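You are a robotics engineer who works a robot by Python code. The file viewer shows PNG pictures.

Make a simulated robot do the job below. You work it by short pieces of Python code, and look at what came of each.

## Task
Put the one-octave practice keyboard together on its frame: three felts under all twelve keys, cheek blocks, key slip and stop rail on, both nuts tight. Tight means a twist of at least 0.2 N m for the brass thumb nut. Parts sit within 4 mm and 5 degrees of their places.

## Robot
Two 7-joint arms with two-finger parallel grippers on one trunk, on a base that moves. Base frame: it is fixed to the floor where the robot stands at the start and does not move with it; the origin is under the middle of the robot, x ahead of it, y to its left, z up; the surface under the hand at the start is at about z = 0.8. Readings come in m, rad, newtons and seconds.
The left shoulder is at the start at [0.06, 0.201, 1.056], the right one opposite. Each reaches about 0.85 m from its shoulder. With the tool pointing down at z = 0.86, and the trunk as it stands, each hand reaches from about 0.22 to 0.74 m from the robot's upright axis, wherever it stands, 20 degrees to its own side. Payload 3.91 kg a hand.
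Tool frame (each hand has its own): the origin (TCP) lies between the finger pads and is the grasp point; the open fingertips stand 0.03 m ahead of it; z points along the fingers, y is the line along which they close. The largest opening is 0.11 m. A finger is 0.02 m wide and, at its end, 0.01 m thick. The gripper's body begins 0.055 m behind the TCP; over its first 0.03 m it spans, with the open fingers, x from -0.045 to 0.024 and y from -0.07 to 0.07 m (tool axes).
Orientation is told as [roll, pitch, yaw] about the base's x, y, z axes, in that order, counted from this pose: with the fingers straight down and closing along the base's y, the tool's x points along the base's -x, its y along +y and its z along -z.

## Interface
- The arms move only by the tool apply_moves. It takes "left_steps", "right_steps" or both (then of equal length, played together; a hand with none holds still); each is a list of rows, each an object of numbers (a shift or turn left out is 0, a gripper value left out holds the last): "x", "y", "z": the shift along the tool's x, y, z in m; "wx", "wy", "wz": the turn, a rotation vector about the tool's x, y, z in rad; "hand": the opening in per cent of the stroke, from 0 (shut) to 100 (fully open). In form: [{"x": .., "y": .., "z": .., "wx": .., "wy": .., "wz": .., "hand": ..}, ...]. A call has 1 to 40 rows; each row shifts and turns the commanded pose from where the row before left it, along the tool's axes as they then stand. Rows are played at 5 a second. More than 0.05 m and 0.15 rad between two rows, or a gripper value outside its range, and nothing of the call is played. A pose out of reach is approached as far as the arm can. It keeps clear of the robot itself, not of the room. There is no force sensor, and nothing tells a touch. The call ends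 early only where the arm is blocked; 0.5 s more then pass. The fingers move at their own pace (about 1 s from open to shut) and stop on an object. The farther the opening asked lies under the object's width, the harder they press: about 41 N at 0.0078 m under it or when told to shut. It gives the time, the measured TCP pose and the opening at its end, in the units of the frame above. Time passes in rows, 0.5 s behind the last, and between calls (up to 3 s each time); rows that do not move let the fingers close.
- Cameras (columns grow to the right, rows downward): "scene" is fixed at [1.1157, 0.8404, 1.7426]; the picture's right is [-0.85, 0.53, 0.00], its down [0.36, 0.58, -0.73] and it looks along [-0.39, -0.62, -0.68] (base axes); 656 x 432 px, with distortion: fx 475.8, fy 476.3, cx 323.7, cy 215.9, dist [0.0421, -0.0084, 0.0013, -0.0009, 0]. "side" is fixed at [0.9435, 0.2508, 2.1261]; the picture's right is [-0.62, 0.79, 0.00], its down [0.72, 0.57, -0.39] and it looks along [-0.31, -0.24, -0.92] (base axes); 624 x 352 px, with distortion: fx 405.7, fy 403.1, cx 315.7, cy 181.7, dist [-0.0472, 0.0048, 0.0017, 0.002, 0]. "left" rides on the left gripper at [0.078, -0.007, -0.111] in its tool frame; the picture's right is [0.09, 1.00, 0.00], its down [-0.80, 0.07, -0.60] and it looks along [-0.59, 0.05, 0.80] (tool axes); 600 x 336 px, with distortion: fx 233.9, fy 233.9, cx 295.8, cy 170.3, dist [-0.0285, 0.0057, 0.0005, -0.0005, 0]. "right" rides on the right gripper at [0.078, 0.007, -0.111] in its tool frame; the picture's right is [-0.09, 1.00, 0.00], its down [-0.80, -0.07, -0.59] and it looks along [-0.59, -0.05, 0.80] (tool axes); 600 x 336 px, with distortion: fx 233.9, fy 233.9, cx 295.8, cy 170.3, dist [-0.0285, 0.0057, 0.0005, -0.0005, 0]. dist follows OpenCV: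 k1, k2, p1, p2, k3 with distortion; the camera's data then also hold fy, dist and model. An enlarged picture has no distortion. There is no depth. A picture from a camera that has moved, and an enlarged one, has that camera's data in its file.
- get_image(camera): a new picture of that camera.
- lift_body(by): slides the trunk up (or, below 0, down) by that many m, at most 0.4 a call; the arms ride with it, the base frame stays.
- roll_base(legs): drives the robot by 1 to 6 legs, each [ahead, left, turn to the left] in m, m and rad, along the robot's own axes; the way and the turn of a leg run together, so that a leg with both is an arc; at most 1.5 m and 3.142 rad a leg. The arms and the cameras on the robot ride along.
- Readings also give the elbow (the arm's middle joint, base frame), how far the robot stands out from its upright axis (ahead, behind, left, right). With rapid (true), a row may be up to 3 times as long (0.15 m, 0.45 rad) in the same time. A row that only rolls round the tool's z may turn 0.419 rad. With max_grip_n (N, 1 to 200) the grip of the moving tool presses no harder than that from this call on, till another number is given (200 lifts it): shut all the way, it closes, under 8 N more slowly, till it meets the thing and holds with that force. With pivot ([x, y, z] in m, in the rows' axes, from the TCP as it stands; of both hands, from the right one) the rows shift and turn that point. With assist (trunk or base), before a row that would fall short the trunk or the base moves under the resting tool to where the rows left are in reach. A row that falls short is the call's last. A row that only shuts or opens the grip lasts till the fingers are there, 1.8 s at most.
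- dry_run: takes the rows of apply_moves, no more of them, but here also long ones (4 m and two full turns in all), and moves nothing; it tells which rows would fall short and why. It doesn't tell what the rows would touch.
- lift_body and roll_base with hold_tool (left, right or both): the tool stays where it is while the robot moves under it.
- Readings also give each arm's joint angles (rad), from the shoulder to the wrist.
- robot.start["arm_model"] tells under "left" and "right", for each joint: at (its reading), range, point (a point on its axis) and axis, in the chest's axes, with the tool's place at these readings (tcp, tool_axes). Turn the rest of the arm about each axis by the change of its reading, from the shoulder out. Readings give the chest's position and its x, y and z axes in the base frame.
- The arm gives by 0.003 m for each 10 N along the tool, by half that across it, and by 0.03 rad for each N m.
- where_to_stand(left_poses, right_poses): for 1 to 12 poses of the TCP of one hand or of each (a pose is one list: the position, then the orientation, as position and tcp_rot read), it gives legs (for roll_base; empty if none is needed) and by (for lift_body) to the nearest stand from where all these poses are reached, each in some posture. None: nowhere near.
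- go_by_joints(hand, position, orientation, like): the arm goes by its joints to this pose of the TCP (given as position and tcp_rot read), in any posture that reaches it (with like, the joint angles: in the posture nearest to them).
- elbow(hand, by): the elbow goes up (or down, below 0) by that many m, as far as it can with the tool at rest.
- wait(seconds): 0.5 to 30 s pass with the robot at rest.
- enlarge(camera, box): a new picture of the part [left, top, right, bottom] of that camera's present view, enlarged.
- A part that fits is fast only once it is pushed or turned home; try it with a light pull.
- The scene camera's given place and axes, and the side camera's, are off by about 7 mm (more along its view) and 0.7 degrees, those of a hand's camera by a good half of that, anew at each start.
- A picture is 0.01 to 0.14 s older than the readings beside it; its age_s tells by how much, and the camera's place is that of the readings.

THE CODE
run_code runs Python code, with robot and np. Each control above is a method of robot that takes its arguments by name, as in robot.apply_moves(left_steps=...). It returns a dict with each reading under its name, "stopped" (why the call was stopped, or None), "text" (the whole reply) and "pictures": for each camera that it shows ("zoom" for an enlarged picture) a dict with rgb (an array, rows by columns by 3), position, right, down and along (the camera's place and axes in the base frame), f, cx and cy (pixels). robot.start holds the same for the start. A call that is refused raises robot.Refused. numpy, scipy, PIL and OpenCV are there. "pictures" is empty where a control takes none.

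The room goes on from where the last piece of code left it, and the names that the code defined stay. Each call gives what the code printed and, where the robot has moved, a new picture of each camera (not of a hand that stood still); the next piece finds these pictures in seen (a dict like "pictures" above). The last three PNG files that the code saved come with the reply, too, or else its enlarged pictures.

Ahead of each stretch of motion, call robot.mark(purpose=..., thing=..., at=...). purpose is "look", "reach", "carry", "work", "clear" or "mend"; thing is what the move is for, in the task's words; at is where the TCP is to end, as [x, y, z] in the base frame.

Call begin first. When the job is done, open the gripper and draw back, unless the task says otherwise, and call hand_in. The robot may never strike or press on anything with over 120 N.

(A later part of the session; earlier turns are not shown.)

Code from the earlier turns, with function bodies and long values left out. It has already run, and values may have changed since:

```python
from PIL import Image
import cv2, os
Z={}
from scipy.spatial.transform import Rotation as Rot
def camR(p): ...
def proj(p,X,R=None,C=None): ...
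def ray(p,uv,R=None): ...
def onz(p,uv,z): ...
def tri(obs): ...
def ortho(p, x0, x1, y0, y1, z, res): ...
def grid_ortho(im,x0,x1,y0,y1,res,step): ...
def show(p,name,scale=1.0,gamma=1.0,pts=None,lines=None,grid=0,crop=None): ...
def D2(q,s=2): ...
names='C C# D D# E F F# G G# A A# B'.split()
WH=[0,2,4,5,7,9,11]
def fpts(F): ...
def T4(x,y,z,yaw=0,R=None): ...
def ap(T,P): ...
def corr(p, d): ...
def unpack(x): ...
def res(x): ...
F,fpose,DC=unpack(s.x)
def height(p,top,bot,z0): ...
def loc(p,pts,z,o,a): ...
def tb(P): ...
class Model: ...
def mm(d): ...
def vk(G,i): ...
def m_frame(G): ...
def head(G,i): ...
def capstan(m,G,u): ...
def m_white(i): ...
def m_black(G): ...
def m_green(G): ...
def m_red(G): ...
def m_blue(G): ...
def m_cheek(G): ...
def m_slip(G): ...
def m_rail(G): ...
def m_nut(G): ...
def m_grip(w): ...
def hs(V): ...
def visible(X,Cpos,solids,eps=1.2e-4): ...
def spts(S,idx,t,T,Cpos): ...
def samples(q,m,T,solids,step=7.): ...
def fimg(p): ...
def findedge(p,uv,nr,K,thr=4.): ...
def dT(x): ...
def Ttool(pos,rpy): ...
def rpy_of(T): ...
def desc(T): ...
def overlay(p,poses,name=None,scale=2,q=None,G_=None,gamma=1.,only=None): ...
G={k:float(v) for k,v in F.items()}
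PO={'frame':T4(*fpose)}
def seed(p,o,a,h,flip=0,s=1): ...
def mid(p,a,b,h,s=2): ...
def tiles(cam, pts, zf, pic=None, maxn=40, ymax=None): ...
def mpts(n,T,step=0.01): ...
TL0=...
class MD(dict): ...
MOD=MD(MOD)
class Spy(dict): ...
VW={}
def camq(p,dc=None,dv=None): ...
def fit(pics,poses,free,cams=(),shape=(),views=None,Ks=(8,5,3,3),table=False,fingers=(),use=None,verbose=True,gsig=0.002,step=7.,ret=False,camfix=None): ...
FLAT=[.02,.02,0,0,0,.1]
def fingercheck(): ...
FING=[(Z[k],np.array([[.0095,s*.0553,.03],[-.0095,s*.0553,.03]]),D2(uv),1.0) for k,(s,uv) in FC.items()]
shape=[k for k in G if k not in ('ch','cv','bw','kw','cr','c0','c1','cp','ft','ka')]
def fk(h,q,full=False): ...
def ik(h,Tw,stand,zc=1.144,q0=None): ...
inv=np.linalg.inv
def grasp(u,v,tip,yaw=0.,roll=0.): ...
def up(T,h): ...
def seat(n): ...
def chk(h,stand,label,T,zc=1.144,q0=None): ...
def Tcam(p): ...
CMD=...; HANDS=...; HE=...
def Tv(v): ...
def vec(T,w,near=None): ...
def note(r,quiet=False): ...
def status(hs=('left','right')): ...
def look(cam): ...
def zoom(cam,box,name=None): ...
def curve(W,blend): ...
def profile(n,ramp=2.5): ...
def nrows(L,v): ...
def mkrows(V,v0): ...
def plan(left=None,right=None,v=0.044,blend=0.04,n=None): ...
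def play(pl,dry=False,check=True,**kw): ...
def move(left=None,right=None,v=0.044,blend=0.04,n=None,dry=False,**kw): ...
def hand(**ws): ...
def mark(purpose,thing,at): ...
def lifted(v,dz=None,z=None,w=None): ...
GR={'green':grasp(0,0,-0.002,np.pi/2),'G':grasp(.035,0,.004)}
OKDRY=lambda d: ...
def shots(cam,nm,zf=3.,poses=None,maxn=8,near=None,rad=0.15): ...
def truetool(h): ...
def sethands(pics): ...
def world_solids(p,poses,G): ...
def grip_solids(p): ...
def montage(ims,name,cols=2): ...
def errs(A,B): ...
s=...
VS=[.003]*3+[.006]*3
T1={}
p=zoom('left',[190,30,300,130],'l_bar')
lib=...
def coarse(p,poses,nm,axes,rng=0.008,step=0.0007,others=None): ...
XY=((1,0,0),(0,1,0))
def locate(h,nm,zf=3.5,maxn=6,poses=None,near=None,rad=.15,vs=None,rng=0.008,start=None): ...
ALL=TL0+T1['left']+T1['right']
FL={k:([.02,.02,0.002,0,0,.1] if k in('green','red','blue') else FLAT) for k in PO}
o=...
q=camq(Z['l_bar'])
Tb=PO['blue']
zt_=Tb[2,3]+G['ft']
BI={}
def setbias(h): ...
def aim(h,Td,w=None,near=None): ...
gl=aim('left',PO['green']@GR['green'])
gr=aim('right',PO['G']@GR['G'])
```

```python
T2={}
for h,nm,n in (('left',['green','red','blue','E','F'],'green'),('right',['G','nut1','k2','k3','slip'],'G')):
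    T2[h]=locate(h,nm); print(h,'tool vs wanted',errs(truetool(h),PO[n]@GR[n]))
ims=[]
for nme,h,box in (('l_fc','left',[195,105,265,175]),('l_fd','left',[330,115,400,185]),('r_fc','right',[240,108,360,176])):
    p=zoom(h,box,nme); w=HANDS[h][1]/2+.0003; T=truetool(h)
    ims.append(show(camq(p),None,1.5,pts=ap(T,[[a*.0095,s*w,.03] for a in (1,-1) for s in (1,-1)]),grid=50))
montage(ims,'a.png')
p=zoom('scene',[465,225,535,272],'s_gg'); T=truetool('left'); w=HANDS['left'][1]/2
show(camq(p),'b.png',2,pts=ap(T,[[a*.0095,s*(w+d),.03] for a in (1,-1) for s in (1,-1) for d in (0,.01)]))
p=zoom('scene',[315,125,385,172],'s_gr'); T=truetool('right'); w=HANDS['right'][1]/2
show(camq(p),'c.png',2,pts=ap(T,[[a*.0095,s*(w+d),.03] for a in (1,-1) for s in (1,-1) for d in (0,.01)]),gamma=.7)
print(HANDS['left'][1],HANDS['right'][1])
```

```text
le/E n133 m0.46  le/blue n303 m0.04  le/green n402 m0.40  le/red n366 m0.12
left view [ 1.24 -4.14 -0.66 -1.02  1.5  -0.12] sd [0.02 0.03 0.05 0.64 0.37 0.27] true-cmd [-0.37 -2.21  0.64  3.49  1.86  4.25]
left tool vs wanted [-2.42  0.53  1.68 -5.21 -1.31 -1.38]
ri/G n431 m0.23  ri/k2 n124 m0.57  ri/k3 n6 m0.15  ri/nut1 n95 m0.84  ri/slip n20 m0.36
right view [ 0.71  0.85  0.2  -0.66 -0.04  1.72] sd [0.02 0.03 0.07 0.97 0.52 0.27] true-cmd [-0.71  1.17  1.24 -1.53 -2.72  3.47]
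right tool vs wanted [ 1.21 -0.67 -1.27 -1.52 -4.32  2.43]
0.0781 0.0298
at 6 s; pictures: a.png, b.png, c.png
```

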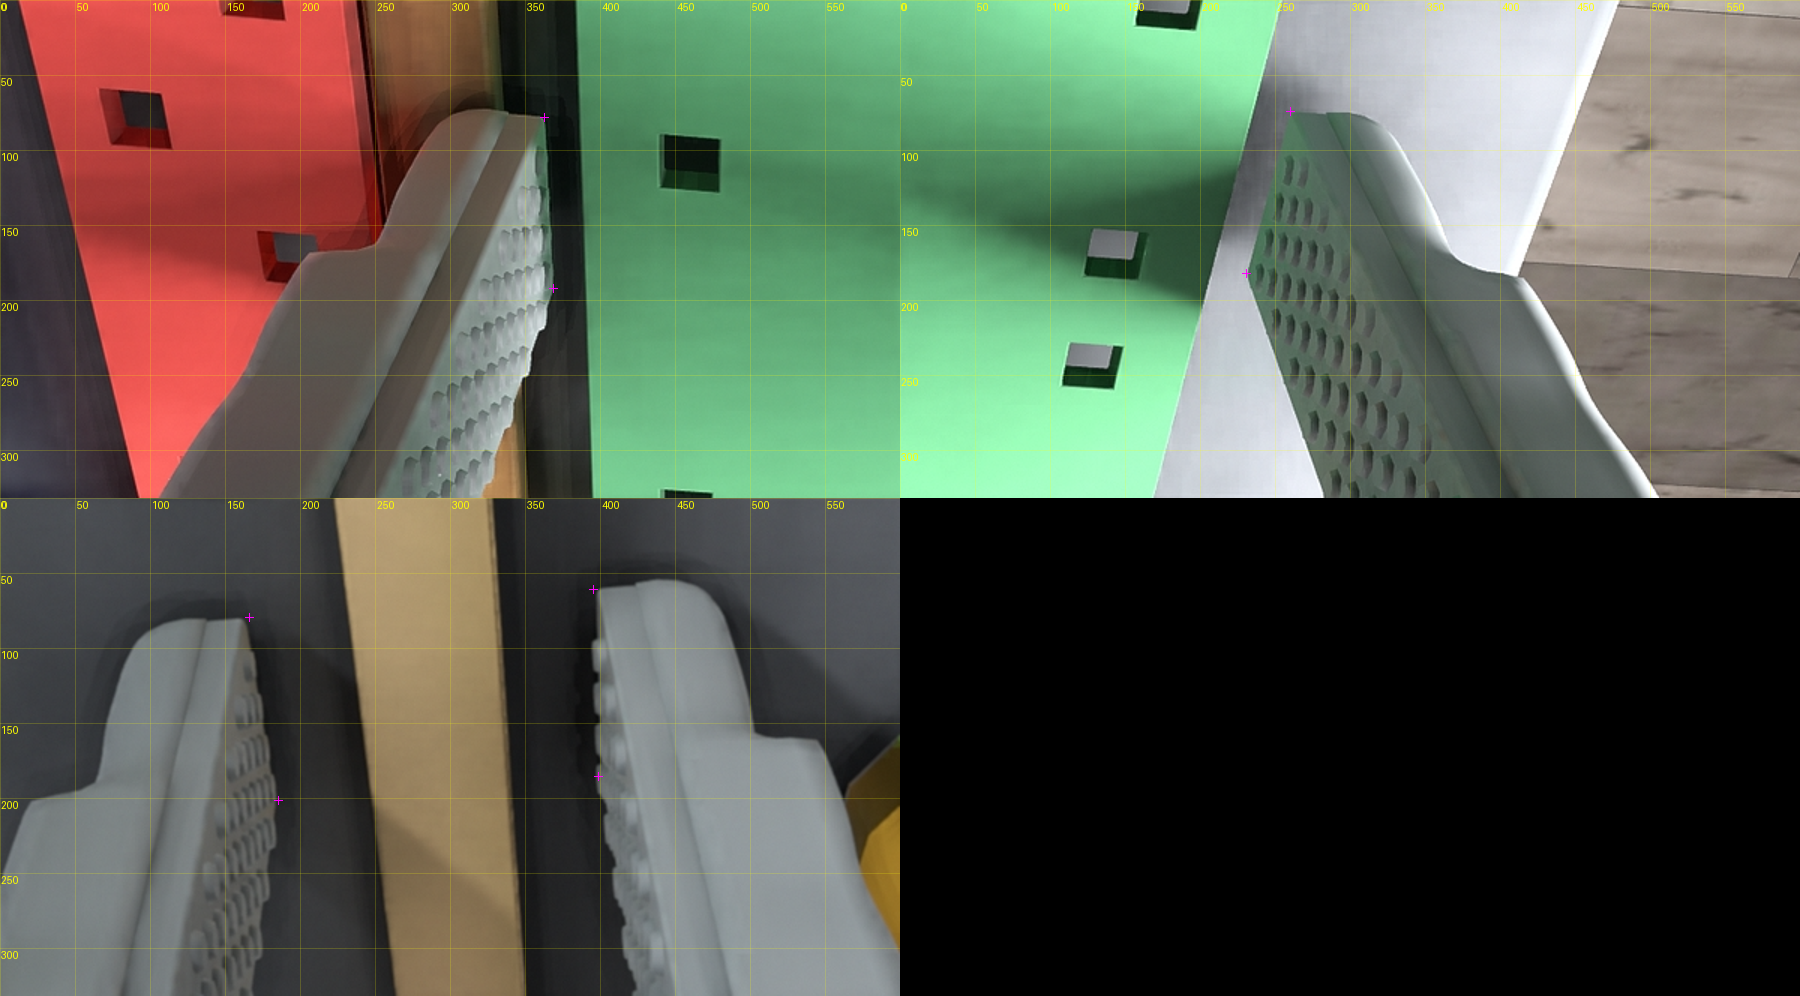

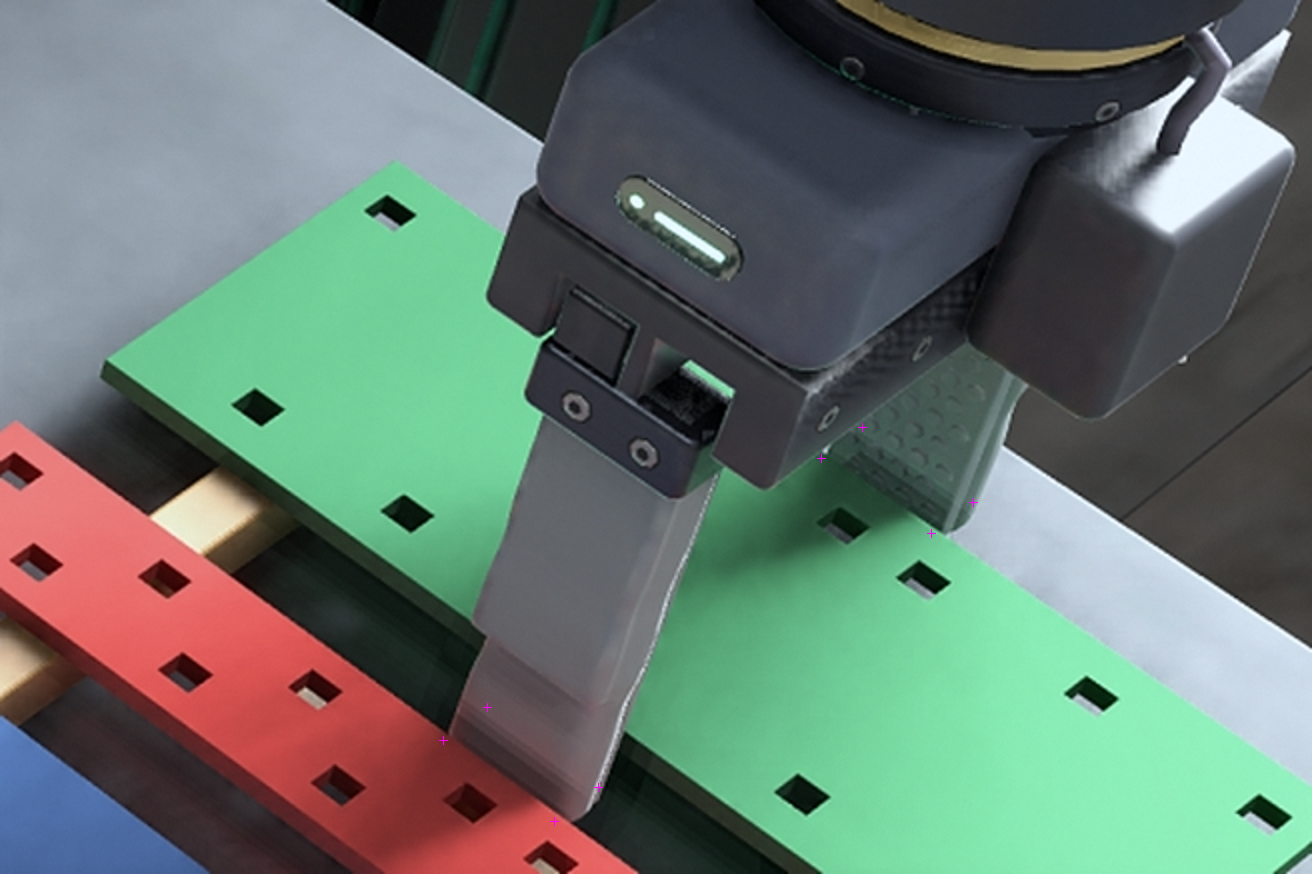

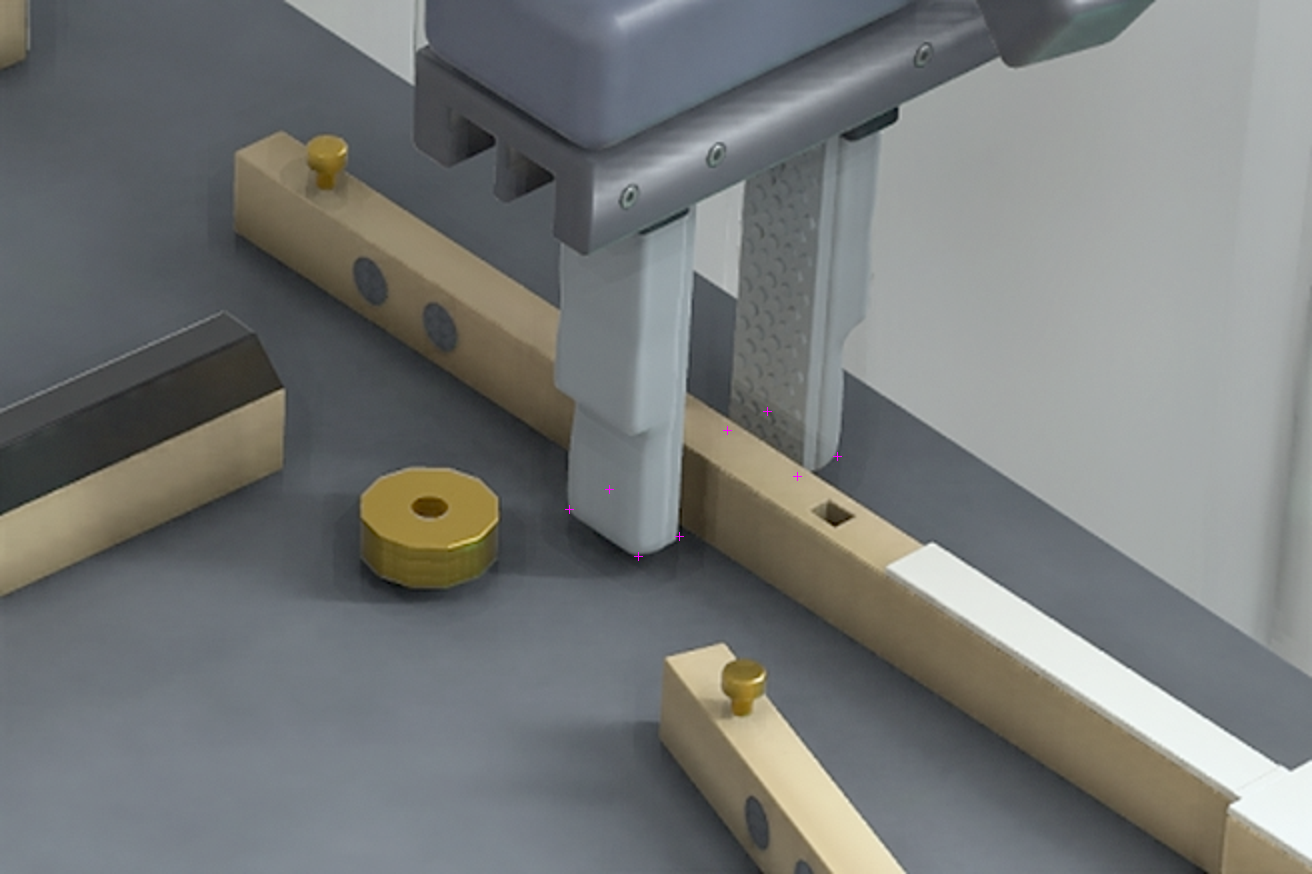

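```python
mark('reach','green felt (left hand) and key G (right hand)',CMD['left'])
PRE={h:truetool(h) for h in ('left','right')}
r=hand(left=0.0,right=0.0,max_grip_n=30); status()
```

```text
left at [ 0.2544  0.3823  0.8365 -0.001  -0.006   1.686   0.0667] minus cmd (mm,mrad) [-0.9 -0.2  0.5 -2.7 -2.8  3.6] q [0.248, 0.368, -0.548, 2.311, -0.267, 0.278, 1.192] elbow [0.1749, 0.3344, 1.3419]
right at [ 0.3151 -0.2415  0.8341  0.003   0.001  -1.422   0.0114] minus cmd (mm,mrad) [-2.  -0.2  1.2 -0.1  2.6  4.8] q [0.089, 0.503, -0.091, 2.334, -0.911, 0.382, 2.117] elbow [0.2243, -0.3171, 1.3283]
t 7.7 chest [0.002, 0.0008, 1.0556] base [-0.0029, -0.0023, -0.004]
at 8 s; pictures: scene, right, left, side
```

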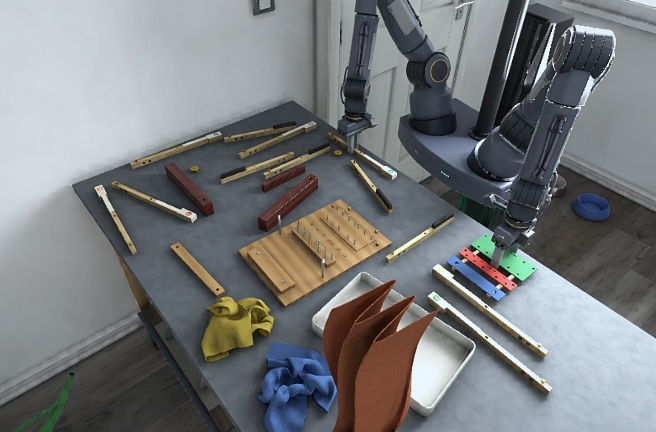

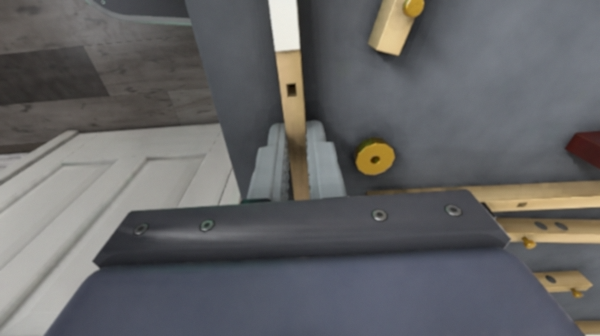

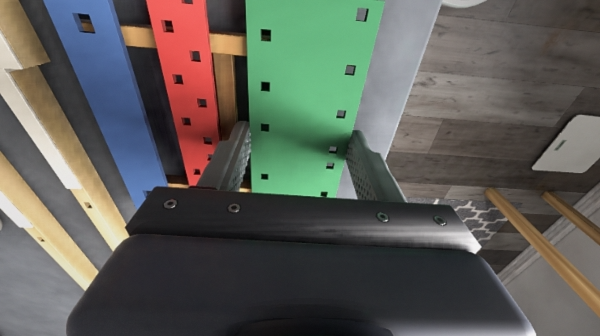

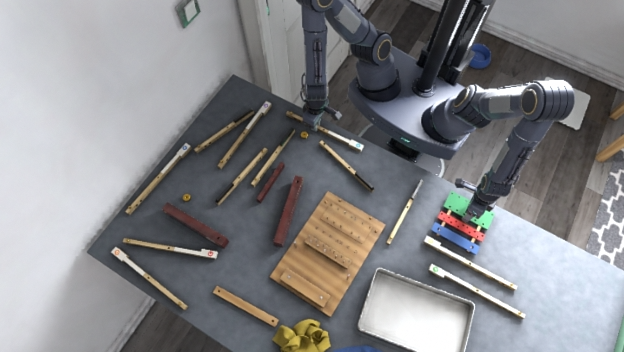

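```python
G.update(pda=0.0096,pdd=0.0006,ft=0.0035)
def m_pad(w):
    def f(G):
        m=Model(); a=G['pda']
        for s in (1,-1):
            y=s*(w/2+G['pdd']); m.seg((-a+.001,y,.03),(a-.001,y,.03)); m.seg((a,y+s*.0004,.03),(a,y+s*.0026,.03)); m.seg((a,y,.029),(a,y,.0))
            if w>0.1: m.seg((-a,y,.029),(-a,y,.012))
            m.sol.append([(x,y+s*d,z) for x in (-a+.0005,a-.0005) for d in (.0005,.003) for z in (-.03,.029)])
        return m.done()
    return f
PADP={}; PADS=[]
for k in ('l_fa','l_fb','r_fa','r_fb','l_fc','l_fd','r_fc'):
    p=dict(Z[k]); T,w=p['hands'][p['cam']]; n='pad%s%d'%(p['cam'][0],round(w*1000)); MOD[n]=m_pad(w); PADP[n]=T.copy()
    p['hands']={}; p['view']=None; p['objs']=[n]; PADS.append(p)
ALL=TL0+T1['left']+T1['right']+T2['left']+T2['right']
for p in ALL: p['objs']=list(PO)
PP=dict(PO,**PADP)
o=fit(ALL+PADS,PP,FL,cams=['scene','side','left','right'],shape=shape+['pda','pdd'],table=True,Ks=(3,2.5,2.5),step=10,views=[.0012]*3+[.0025]*3,verbose=False)
for k in PO: PO[k]=PP[k]
print(DC); print({k:np.round(v*1000,1) for k,v in VW.items()}); print({k:float(round(v*1000,2)) for k,v in G.items()})
fingercheck(); print(desc(PO['frame']),o['zt'],[PO[n][2,3] for n in ('green','red','blue')],o[('g','pdd')],o[('g','pitch')])
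montage([overlay(p,{p['objs'][0]:PADP[p['objs'][0]]},scale=1.3) for p in PADS],'a.png')
```

```text
{'scene': array([ 0.0012,  0.0035, -0.006 ,  0.0039,  0.0021, -0.0215]), 'side': array([ 0.0042,  0.0024, -0.0004, -0.0034,  0.0006,  0.0056]), 'left': array([-0.0014,  0.0021,  0.0001, -0.0017,  0.0028, -0.0052]), 'right': array([-0.0065, -0.0017,  0.0038, -0.0013, -0.0002,  0.005 ])}
{'left0': array([-0.6,  0. , -1.1, -0.8, -0.1, -0.9]), 'right0': array([-1.5,  1.6,  0.3, -1.4, -0.6,  0.6]), 'left1': array([ 1.5, -1.4,  1.1, -0.4,  4.4, -1.1]), 'right1': array([-0.4,  1.4,  0.2, -2.1,  0.1,  2.5]), 'left2': array([ 0.9, -2.8, -0.9, -0.6,  2.4, -0.1]), 'right2': array([ 0. ,  0.8,  0.3, -0.2,  0. ,  2.1])}
{'L': 354.58, 'W': 114.68, 'T': 11.15, 'f0': 29.84, 'f1': 101.58, 'fw': 81.75, 'fh': 4.09, 'b0': 170.63, 'b1': 200.45, 'bw': 81.54, 'bh': 14.1, 'k0': 301.57, 'k1': 343.21, 'kw': 81.48, 'kh': 14.18, 'pitch': 13.6, 'uw': 42.86, 'ub': 91.15, 'pw': 180.97, 'pb': 193.02, 'fp': 16.07, 'bp': 24.82, 'su': 227.79, 'sv': 98.38, 'sh': 69.17, 'ku': 321.59, 'kv': 59.91, 'cu': 40.1, 'cv': 98.18, 'ch': 8.93, 'lu': 9.23, 'lv': 59.94, 'pr': 1.56, 'sr': 2.94, 'pa': 3.21, 'ph': 7.0, 'ka': 3.6, 'wk': 12.16, 'hk': 17.4, 'pt': 1.81, 'wf': 160.71, 'hl': 50.9, 'wp': 20.0, 'wt': 159.68, 'hg': 0.68, 'hu': 6.83, 'hv': 4.92, 'cp': 19.0, 'cr': 4.0, 'c0': 5.0, 'c1': 7.5, 'bf': 118.53, 'be': 32.05, 'bt': 147.65, 'sw': 8.19, 'sb': 6.0, 'shh': 13.98, 'ft': 3.5, 'g0': -34.21, 'g1': 34.3, 'r0': -14.04, 'r1': 14.02, 'bl': 16.0, 'fl': 81.18, 'fhu': 5.43, 'fhv': 5.43, 'bhu': 8.43, 'chf': 224.68, 'chr': 21.95, 'chw': 14.73, 'chh': 44.49, 'cho': 6.99, 'slw': 7.03, 'sll': 81.39, 'slh': 27.04, 'rw': 11.92, 'rl': 112.75, 'rh': 11.06, 'rr': 3.75, 'nr': 12.86, 'nh': 12.47, 'ni': 3.17, 'pda': 9.73, 'pdd': 0.62}
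l_fa [  9.6 -55.8  30.   -9.3 -55.6  30. ]
l_fb [ 9.6 55.9 30.  -9.6 55.9 30. ]
r_fa [  9.7 -55.4  30.   -9.6 -55.6  30. ]
r_fb [ 9.4 55.6 30.  -9.3 55.5 30. ]
[0.4846 0.0686 0.7992 0.     0.     0.0951] (array([0.0004]), array([0.0006])) [np.float64(0.8105117634300711), np.float64(0.8109604997627627), np.float64(0.8111304268037779)] (array([0.]), array([0.])) (array([-0.]), array([0.]))
at 8 s; pictures: a.png
```

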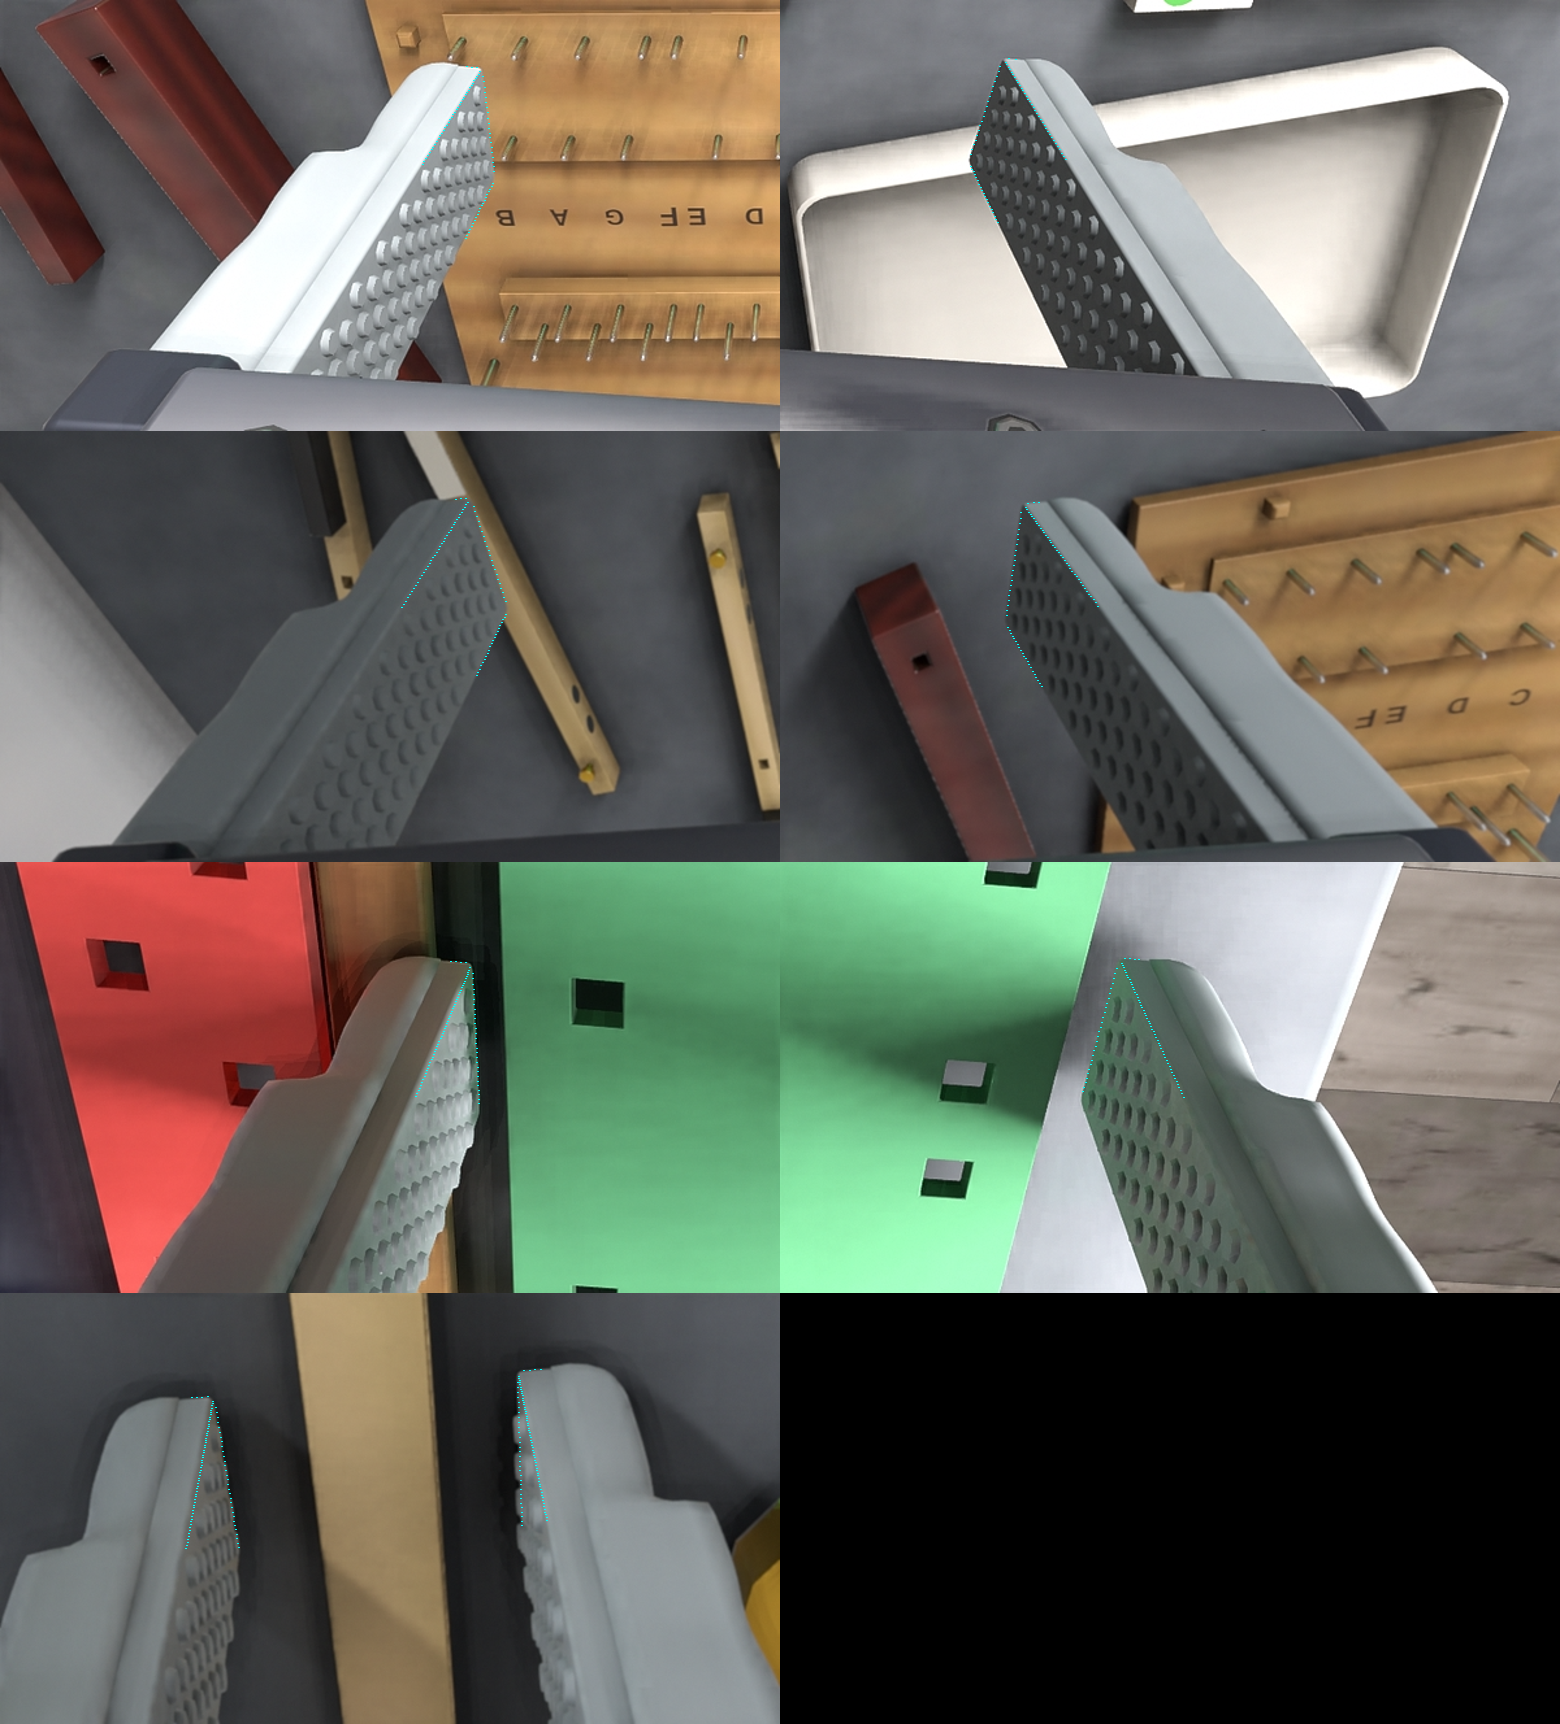

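```python
lib=r'''
IH=globals().get('IH',{})
def inhand(h,n,refs,zf=3.5,maxn=6):
    b=look(h); VW[b['view']]=np.zeros(6)
    d=coarse(b,PO,refs+[n],XY,0.008); VW[b['view']][:3]-=d
    fr={n:[.002,.002,.0001,.002,.002,.02]}
    fit([b],PO,fr,views=VS,Ks=(2.5,2,1.5),step=4,use=refs+[n],verbose=False)
    T=shots(h,refs,3.,maxn=maxn-2)+shots(h,[n],4.5,maxn=4); o=fit(T,PO,fr,views=VS,Ks=(5,3,2.5),use=refs+[n])
    IH[h]=(n,inv(truetool(h))@PO[n]); setbias(h)
    print(h,n,'tool vs planned grasp',errs(truetool(h),PO[n]@GR[n]),'true-cmd',np.round(BI[h]*1000,1))
    return T
'''
open('lib7.py','w').write(lib); exec(lib)
a=inhand('left','green',['red','blue','E','F']); b=inhand('right','G',['nut1','k2','k3','slip'])
montage([overlay(p,PO,scale=1) for p in a],'a.png'); montage([overlay(p,PO,scale=1) for p in b],'b.png')
```

```text
le/E n221 m0.79  le/F n13 m1.38  le/blue n442 m0.67  le/green n378 m0.57  le/red n559 m0.22
left green tool vs planned grasp [-2.7  -0.3   1.46 -3.2  -7.1   2.19] true-cmd [-0.8 -1.1  1.4  5.1 -3.2  4.4]
ri/G n541 m0.21  ri/k2 n56 m0.37  ri/k3 n6 m0.36  ri/nut1 n139 m0.54  ri/slip n19 m1.00
right G tool vs planned grasp [ 0.71  0.17 -0.97  4.62 -4.21  0.65] true-cmd [-2.   1.1  1.3 -5.6 -1.8 -0. ]
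at 8 s; pictures: a.png, b.png
```

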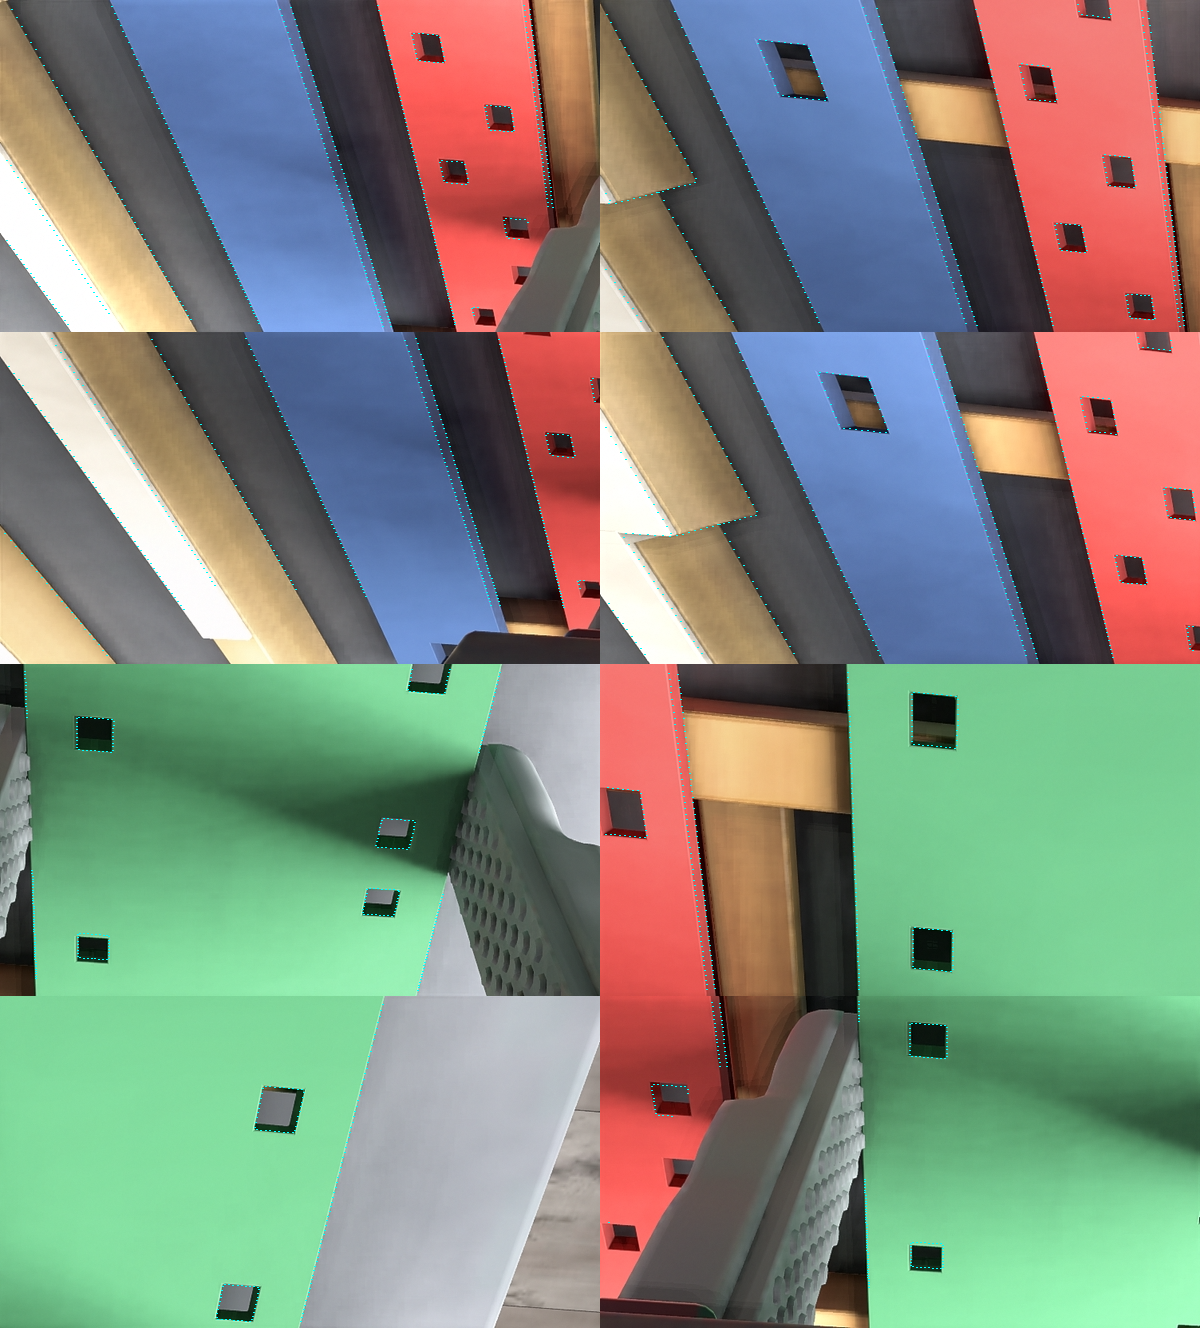

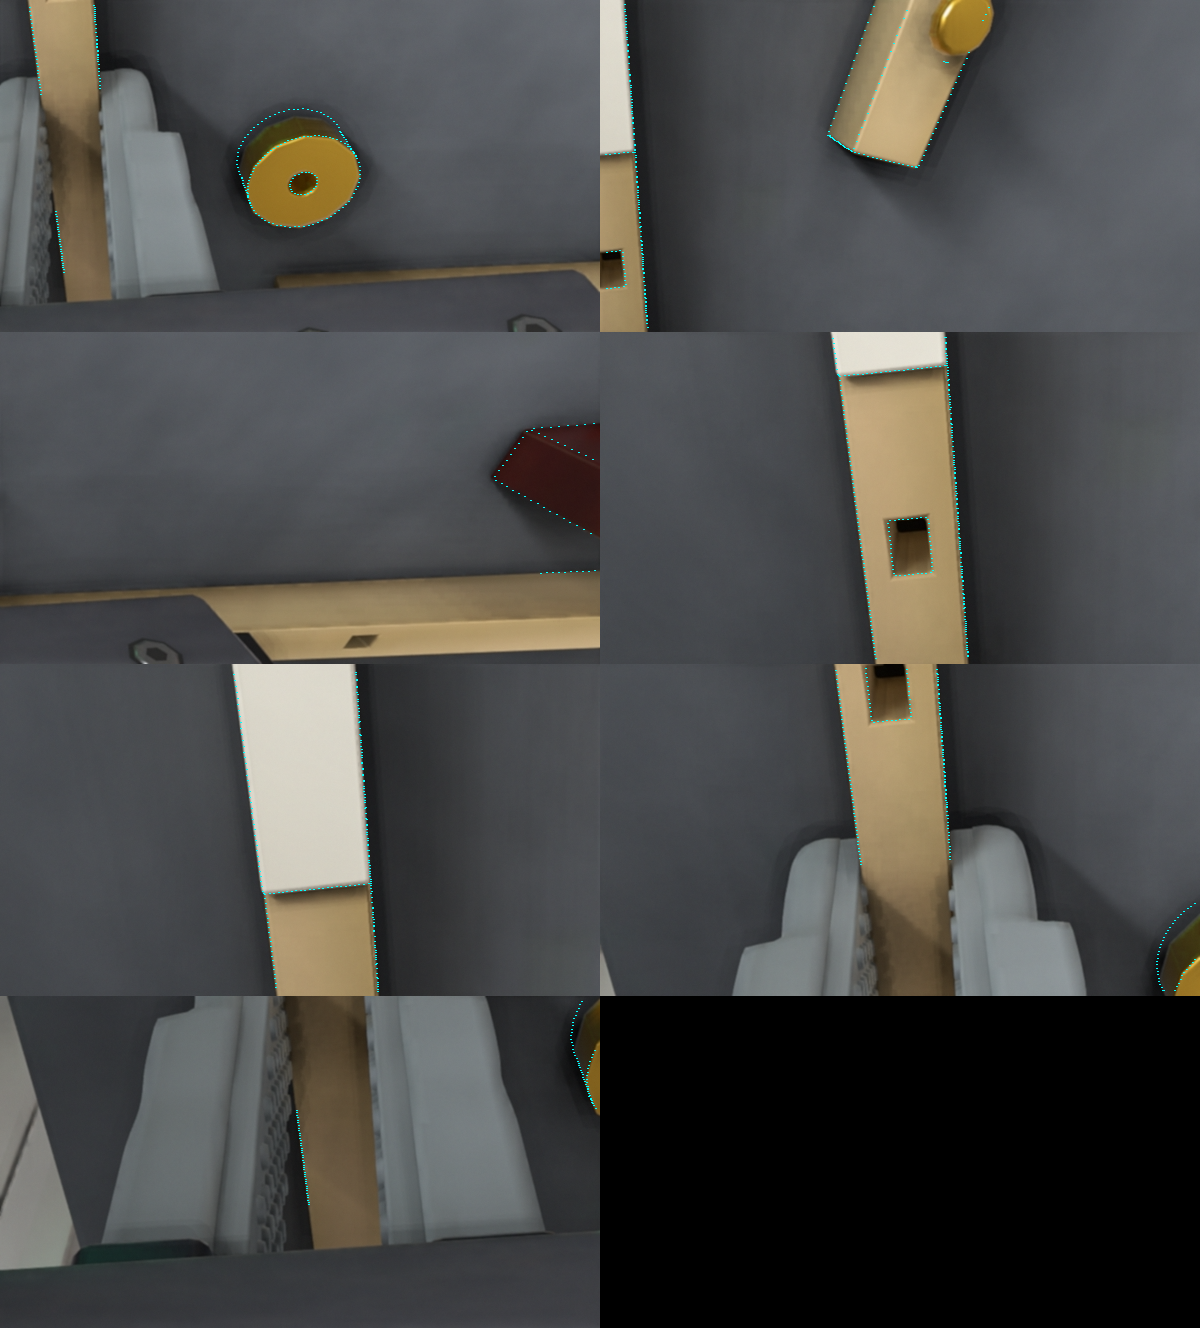

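```python
Gs=dict(G); POs={k:v.copy() for k,v in PO.items()}; VWs={k:v.copy() for k,v in VW.items()}
FE=['green','red','blue']
G['pitch']=0.0137; G['fl']=0.0818; G['fhu']=G['fhv']=0.0053
PQ={k:PO[k].copy() for k in PO}
o=fit(T1['left']+T2['left'],PQ,{k:[.001,.001,.0003,0,0,.005] for k in FE},shape=['pitch','fl','uw','pw','g0','g1','r0','r1','bl','kv','bhu','fhu','fhv'],views=VS,Ks=(6,4,3,2.5),use=FE,gsig=.0005)
print({k:float(round(G[k]*1000,2)) for k in ['pitch','fl','uw','ub','pw','pb','g0','g1','r0','r1','bl','kv','bhu','fhu','fhv']}); print({k:np.round(v*1000,1) for k,v in VW.items()})
montage([overlay(p,PQ,scale=1.4) for p in T2['left'][:4]],'a.png')
```

```text
le/blue n860 m0.10  le/green n1001 m0.15  le/red n939 m0.10
{'pitch': 13.5, 'fl': 80.88, 'uw': 42.87, 'ub': 91.15, 'pw': 180.91, 'pb': 193.02, 'g0': -34.17, 'g1': 34.28, 'r0': -14.11, 'r1': 14.09, 'bl': 16.09, 'kv': 60.35, 'bhu': 8.51, 'fhu': 5.46, 'fhv': 5.52}
{'left0': array([-0.6,  0. , -1.1, -0.8, -0.1, -0.9]), 'right0': array([-1.5,  1.6,  0.3, -1.4, -0.6,  0.6]), 'left1': array([ 0.8, -1.3,  1.3, -3.2,  1.1, -1. ]), 'right1': array([-0.4,  1.4,  0.2, -2.1,  0.1,  2.5]), 'left2': array([ 0.3, -2.7, -0.7, -2.3, -0.2,  0. ]), 'right2': array([ 0. ,  0.8,  0.3, -0.2,  0. ,  2.1]), 'left3': array([ 2. , -2.1,  0.6, -1.1,  6.1,  0.4]), 'right3': array([ 0.1,  0.5, -0. , -7.1,  4.3, -0.2])}
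at 8 s; pictures: a.png
```

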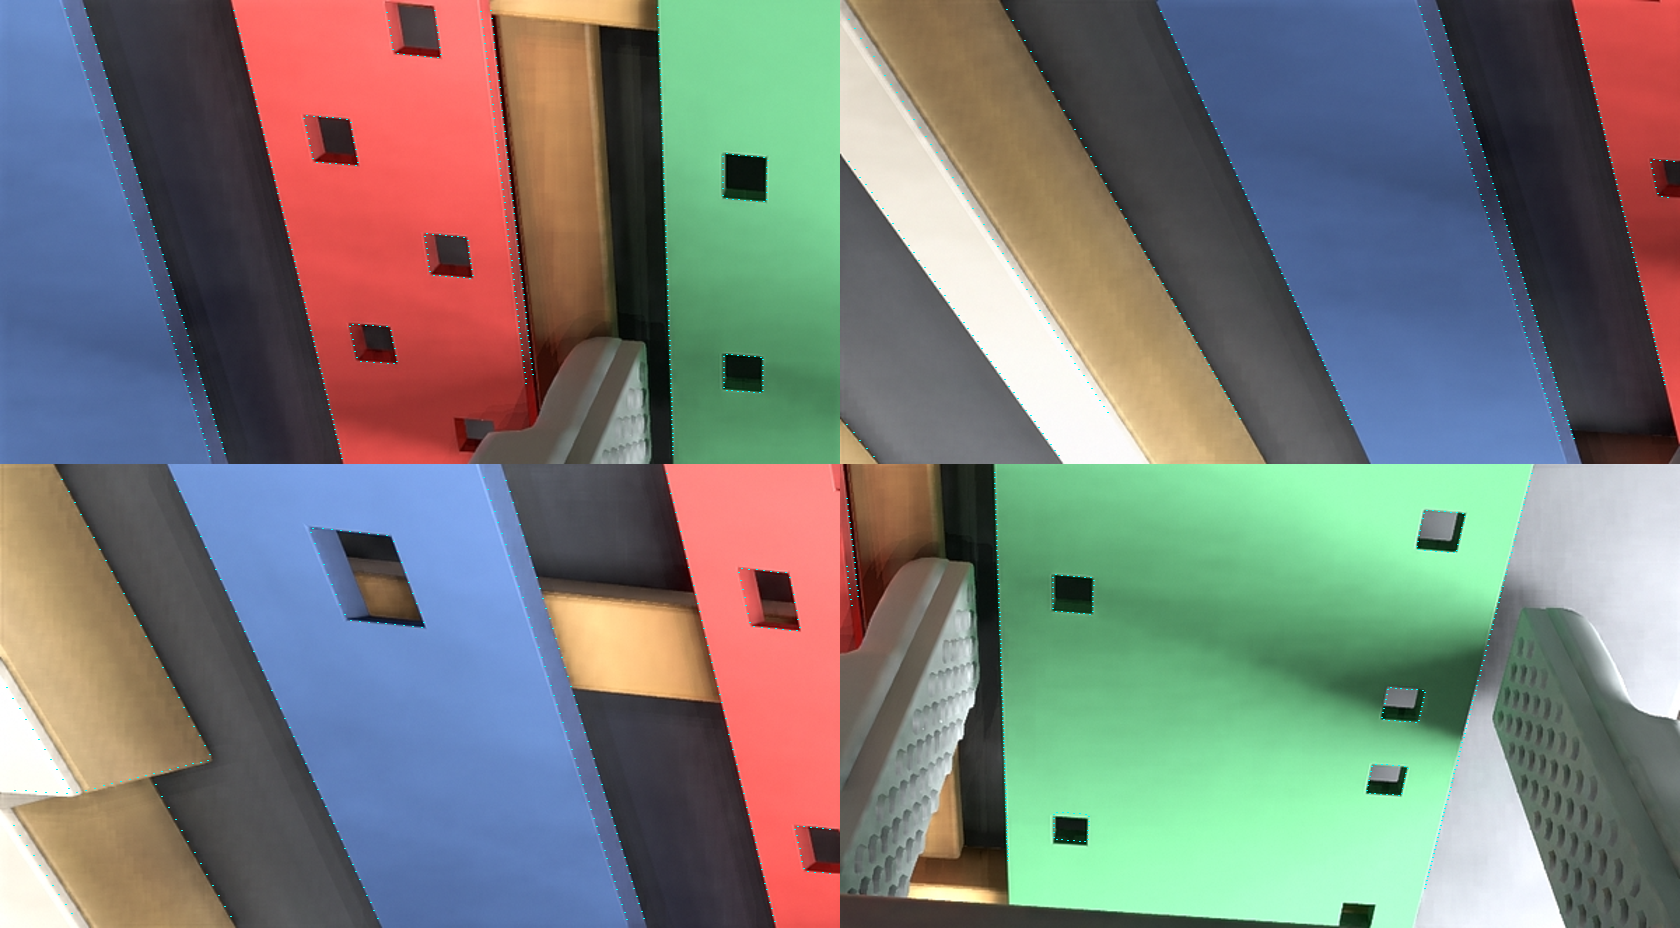

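```python
G.clear(); G.update(Gs); VW.update(VWs)
Wt_=0.1635/7
for i in range(12): G['v%d'%i]=3.5*Wt_-(i+.5)*3*Wt_/5 if i<5 else 0.5*Wt_-(i-5+.5)*4*Wt_/7
def vk(G,i): return G['v%d'%i]
for j,i in enumerate(WH):
    n=names[i]; c=(3-j)*Wt_-vk(G,i); G['h0'+n]=c-Wt_/2+.0005; G['h1'+n]=c+Wt_/2-.0005; G['wk'+n]=0.0125 if i<5 else 0.0119
def head(G,i): return G['h0'+names[i]],G['h1'+names[i]]
s=open('lib1.py').read(); a=s.index('def m_white'); b=s.index('def m_green')
src=s[a:b].replace("m=Model(); a=G['wk']/2; h=G['hk']; H=","m=Model(); a=G['wk'+names[i]]/2; h=G['hk']; H=").replace("def m_black(G):\n    m=Model(); a=G['wk']/2","def m_black(G,k):\n    m=Model(); a=G['wk'+k]/2")
exec(src); open('lib8.py','w').write(src)
for i in WH: MOD[names[i]]=m_white(i)
for k in range(1,6):
    G['wkk%d'%k]=0.012; MOD['k%d'%k]=(lambda k:(lambda G:m_black(G,k)))('k%d'%k)
def m_nut(G):
    m=Model(); m.circle(0,0,G['nr'],G['nh'],24); m.circle(0,0,G['nr'],G['n0'],24); m.circle(0,0,G['ni'],G['nh'],12); m.cyl(0,0,G['nr'],G['n0'],G['nh'])
    m.sol[-1]=[(G['nr']*.99*np.cos(a),G['nr']*.99*np.sin(a),w) for a in np.arange(24)*np.pi/12 for w in (G['n0'],G['nh'])]
    return m.done()
MOD['nut1']=MOD['nut2']=m_nut; G['n0']=0.0035
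shape=[k for k in G if k not in ('ch','cv','bw','kw','cr','c0','c1','cp','ka','pitch','wk','hg','ph')]
PP=dict({k:POs[k].copy() for k in PO},**PADP)
o=fit(ALL+PADS,PP,FL,cams=['scene','side','left','right'],shape=shape,table=True,Ks=(4,3,2.5,2.5),step=10,views=[.0012]*3+[.0025]*3,gsig=.001)
print(DC); print({k:np.round(v*1000,1) for k,v in VW.items()}); print({k:float(round(v*1000,2)) for k,v in G.items()})
print(desc(PP['frame']),o['zt'],[PP[n][2,3] for n in ('green','red','blue')]); print(np.diff([G['v%d'%i] for i in range(12)])*1000)
```

```text
le/A n31 m0.25  le/B n69 m0.29  le/E n787 m0.25  le/F n427 m0.37  le/blue n827 m0.07  le/cheek1 n234 m0.44  le/frame n793 m0.26  le/green n690 m0.27  le/k1 n195 m0.29  le/k2 n413 m0.23  le/k3 n345 m0.23  le/k4 n206 m0.18  le/nut1 n42 m0.28  le/padl110 n63 m0.05  le/padl78 n57 m0.71  le/red n748 m0.12  le/slip n242 m0.21  ri/B n255 m0.16  ri/G n1159 m0.19  ri/cheek1 n209 m0.39  ri/frame n391 m0.33  ri/k1 n176 m0.21  ri/k2 n786 m0.39  ri/k3 n815 m0.47  ri/k4 n263 m0.29  ri/k5 n132 m0.48  ri/nut1 n345 m0.38  ri/padr110 n52 m0.32  ri/padr30 n60 m0.41  ri/slip n227 m0.37  sc/A n260 m0.23  sc/B n213 m0.23  sc/C n465 m0.16  sc/D n425 m0.16  sc/E n539 m0.41  sc/F n545 m0.34  sc/G n238 m0.15  sc/blue n351 m0.13  sc/cheek1 n363 m0.20  sc/cheek2 n398 m0.37  sc/frame n1403 m0.18  sc/green n476 m0.37  sc/k1 n285 m0.28  sc/k2 n281 m0.25  sc/k3 n365 m0.24  sc/k4 n349 m0.18  sc/k5 n192 m0.18  sc/nut1 n102 m0.25  sc/nut2 n135 m0.25  sc/rail n356 m0.17  sc/red n448 m0.16  sc/slip n242 m0.22  si/A n291 m0.20  si/B n313 m0.21  si/C n477 m0.11  si/D n300 m0.29  si/E n256 m0.16  si/F n256 m0.17  si/G n381 m0.13  si/blue n199 m0.16  si/cheek1 n335 m0.64  si/cheek2 n249 m0.30  si/frame n1534 m0.28  si/green n387 m0.36  si/k1 n312 m0.35  si/k2 n421 m0.12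  si/k3 n451 m0.28  si/k4 n319 m0.16  si/k5 n303 m0.30  si/nut1 n122 m0.20  si/nut2 n132 m0.20  si/rail n197 m0.23  si/red n292 m0.25  si/slip n176 m0.12
{'scene': array([ 0.0009,  0.0034, -0.0061,  0.0039,  0.0015, -0.0221]), 'side': array([ 0.0035,  0.0026, -0.0006, -0.0038, -0.0006,  0.0051]), 'left': array([-0.0005,  0.0008, -0.0001, -0.0014,  0.0029, -0.0052]), 'right': array([-0.0063, -0.0016,  0.0038, -0.0013, -0.0002,  0.005 ])}
{'left0': array([-0.6,  0.1, -0.8,  0.1, -0.4, -0. ]), 'right0': array([-1.8,  1.4,  0.4, -1.2, -1.8,  0.7]), 'left1': array([ 1.4, -1.2,  0.4, -0.6,  2.2, -1. ]), 'right1': array([-0.3,  1.2,  0.5, -1. ,  0.2,  2.5]), 'left2': array([ 1. , -2.5, -1.3, -0.7,  1.7, -0.6]), 'right2': array([ 0.1,  0.7,  0.6, -0.2,  0.7,  2. ]), 'left3': array([ 2. , -2.1,  0.6, -1.1,  6.1,  0.4]), 'right3': array([ 0.1,  0.5, -0. , -7.1,  4.3, -0.2])}
{'L': 354.73, 'W': 114.67, 'T': 11.41, 'f0': 29.84, 'f1': 101.61, 'fw': 81.7, 'fh': 4.02, 'b0': 170.67, 'b1': 200.52, 'bw': 81.54, 'bh': 14.01, 'k0': 301.74, 'k1': 343.39, 'kw': 81.48, 'kh': 14.32, 'pitch': 13.6, 'uw': 42.49, 'ub': 90.46, 'pw': 180.57, 'pb': 192.57, 'fp': 15.4, 'bp': 24.13, 'su': 228.03, 'sv': 98.36, 'sh': 69.17, 'ku': 321.8, 'kv': 59.87, 'cu': 40.25, 'cv': 98.18, 'ch': 8.93, 'lu': 9.3, 'lv': 59.94, 'pr': 1.56, 'sr': 2.92, 'pa': 3.29, 'ph': 7.0, 'ka': 3.6, 'wk': 12.16, 'hk': 17.45, 'pt': 1.76, 'wf': 160.74, 'hl': 50.87, 'wp': 20.0, 'wt': 159.7, 'hg': 0.68, 'hu': 6.83, 'hv': 4.92, 'cp': 19.0, 'cr': 4.0, 'c0': 5.0, 'c1': 7.5, 'bf': 118.58, 'be': 32.04, 'bt': 147.69, 'sw': 8.2, 'sb': 6.03, 'shh': 14.01, 'ft': 3.65, 'g0': -33.93, 'g1': 34.07, 'r0': -13.97, 'r1': 13.99, 'bl': 15.97, 'fl': 81.74, 'fhu': 5.4, 'fhv': 4.98, 'bhu': 8.42, 'chf': 224.66, 'chr': 21.95, 'chw': 14.74, 'chh': 44.53, 'cho': 6.98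, 'slw': 7.03, 'sll': 81.39, 'slh': 27.07, 'rw': 11.92, 'rl': 112.79, 'rh': 11.08, 'rr': 3.75, 'nr': 12.84, 'nh': 12.53, 'ni': 3.16, 'pda': 9.73, 'pdd': 0.61, 'v0': 74.93, 'v1': 60.87, 'v2': 46.84, 'v3': 32.81, 'v4': 18.74, 'v5': 5.02, 'v6': -8.28, 'v7': -21.78, 'v8': -35.24, 'v9': -48.62, 'v10': -61.88, 'v11': -75.24, 'h0C': -15.76, 'h1C': 6.5, 'wkC': 12.13, 'h0D': -11.11, 'h1D': 11.2, 'wkD': 12.17, 'h0E': -6.42, 'h1E': 15.76, 'wkE': 12.13, 'h0F': -16.07, 'h1F': 6.24, 'wkF': 12.05, 'h0G': -12.66, 'h1G': 9.49, 'wkG': 12.26, 'h0A': -9.56, 'h1A': 12.96, 'wkA': 12.34, 'h0B': -6.26, 'h1B': 16.13, 'wkB': 12.34, 'wkk1': 11.98, 'wkk2': 11.99, 'wkk3': 12.02, 'wkk4': 12.12, 'wkk5': 11.85, 'n0': 3.97}
[0.4846 0.0687 0.7994 0.     0.     0.0953] (array([0.0001]), array([0.0006])) [np.float64(0.8109292084244742), np.float64(0.8111174364781543), np.float64(0.8111504860767367)]
[-14.063  -14.0298 -14.0298 -14.0623 -13.7218 -13.3052 -13.4926 -13.4647 -13.3827 -13.2558 -13.3587]
at 8 s; pictures: none, as the robot has not moved
```

```python
for k in PO: PO[k]=PP[k]
Wt_=0.0234
for i in range(12): G['v%d'%i]=3.5*Wt_-(i+.5)*3*Wt_/5 if i<5 else 0.5*Wt_-(i-5+.5)*4*Wt_/7
for j,i in enumerate(WH):
    n=names[i]; c=(3-j)*Wt_-vk(G,i); G['h0'+n]=c-.01115; G['h1'+n]=c+.01115; G['wk'+n]=0.01207
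for k in range(1,6): G['wkk%d'%k]=0.012
G['fhv']=G['fhu']; G['ft']=0.0035
a=inhand('left','green',['red','blue','E','F']); b=inhand('right','G',['nut1','k2','k3','slip'])
montage([overlay(p,PO,scale=1) for p in a],'a.png')
for h in IH: print(h,desc(inv(IH[h][1])))
```

```text
le/E n222 m0.69  le/F n18 m0.35  le/blue n399 m0.83  le/green n342 m0.36  le/red n630 m0.24
left green tool vs planned grasp [-2.05 -0.13  2.94 -0.79 -5.42  2.13] true-cmd [-0.6 -1.2  0.2  0.7 -6.   6.2]
ri/G n551 m0.33  ri/k2 n56 m0.30  ri/k3 n6 m0.44  ri/nut1 n140 m0.51  ri/slip n19 m0.59
right G tool vs planned grasp [ 0.68  0.21 -0.8   6.51 -8.14  0.16] true-cmd [-1.8  0.9  1.3 -5.9 -4.3  0.1]
left [ 0.0001  0.0021  0.0251  3.1408  0.0054 -1.5729]
right [ 0.0343  0.0002  0.0348 -3.1351  0.0081  3.1415]
at 8 s; pictures: a.png
```

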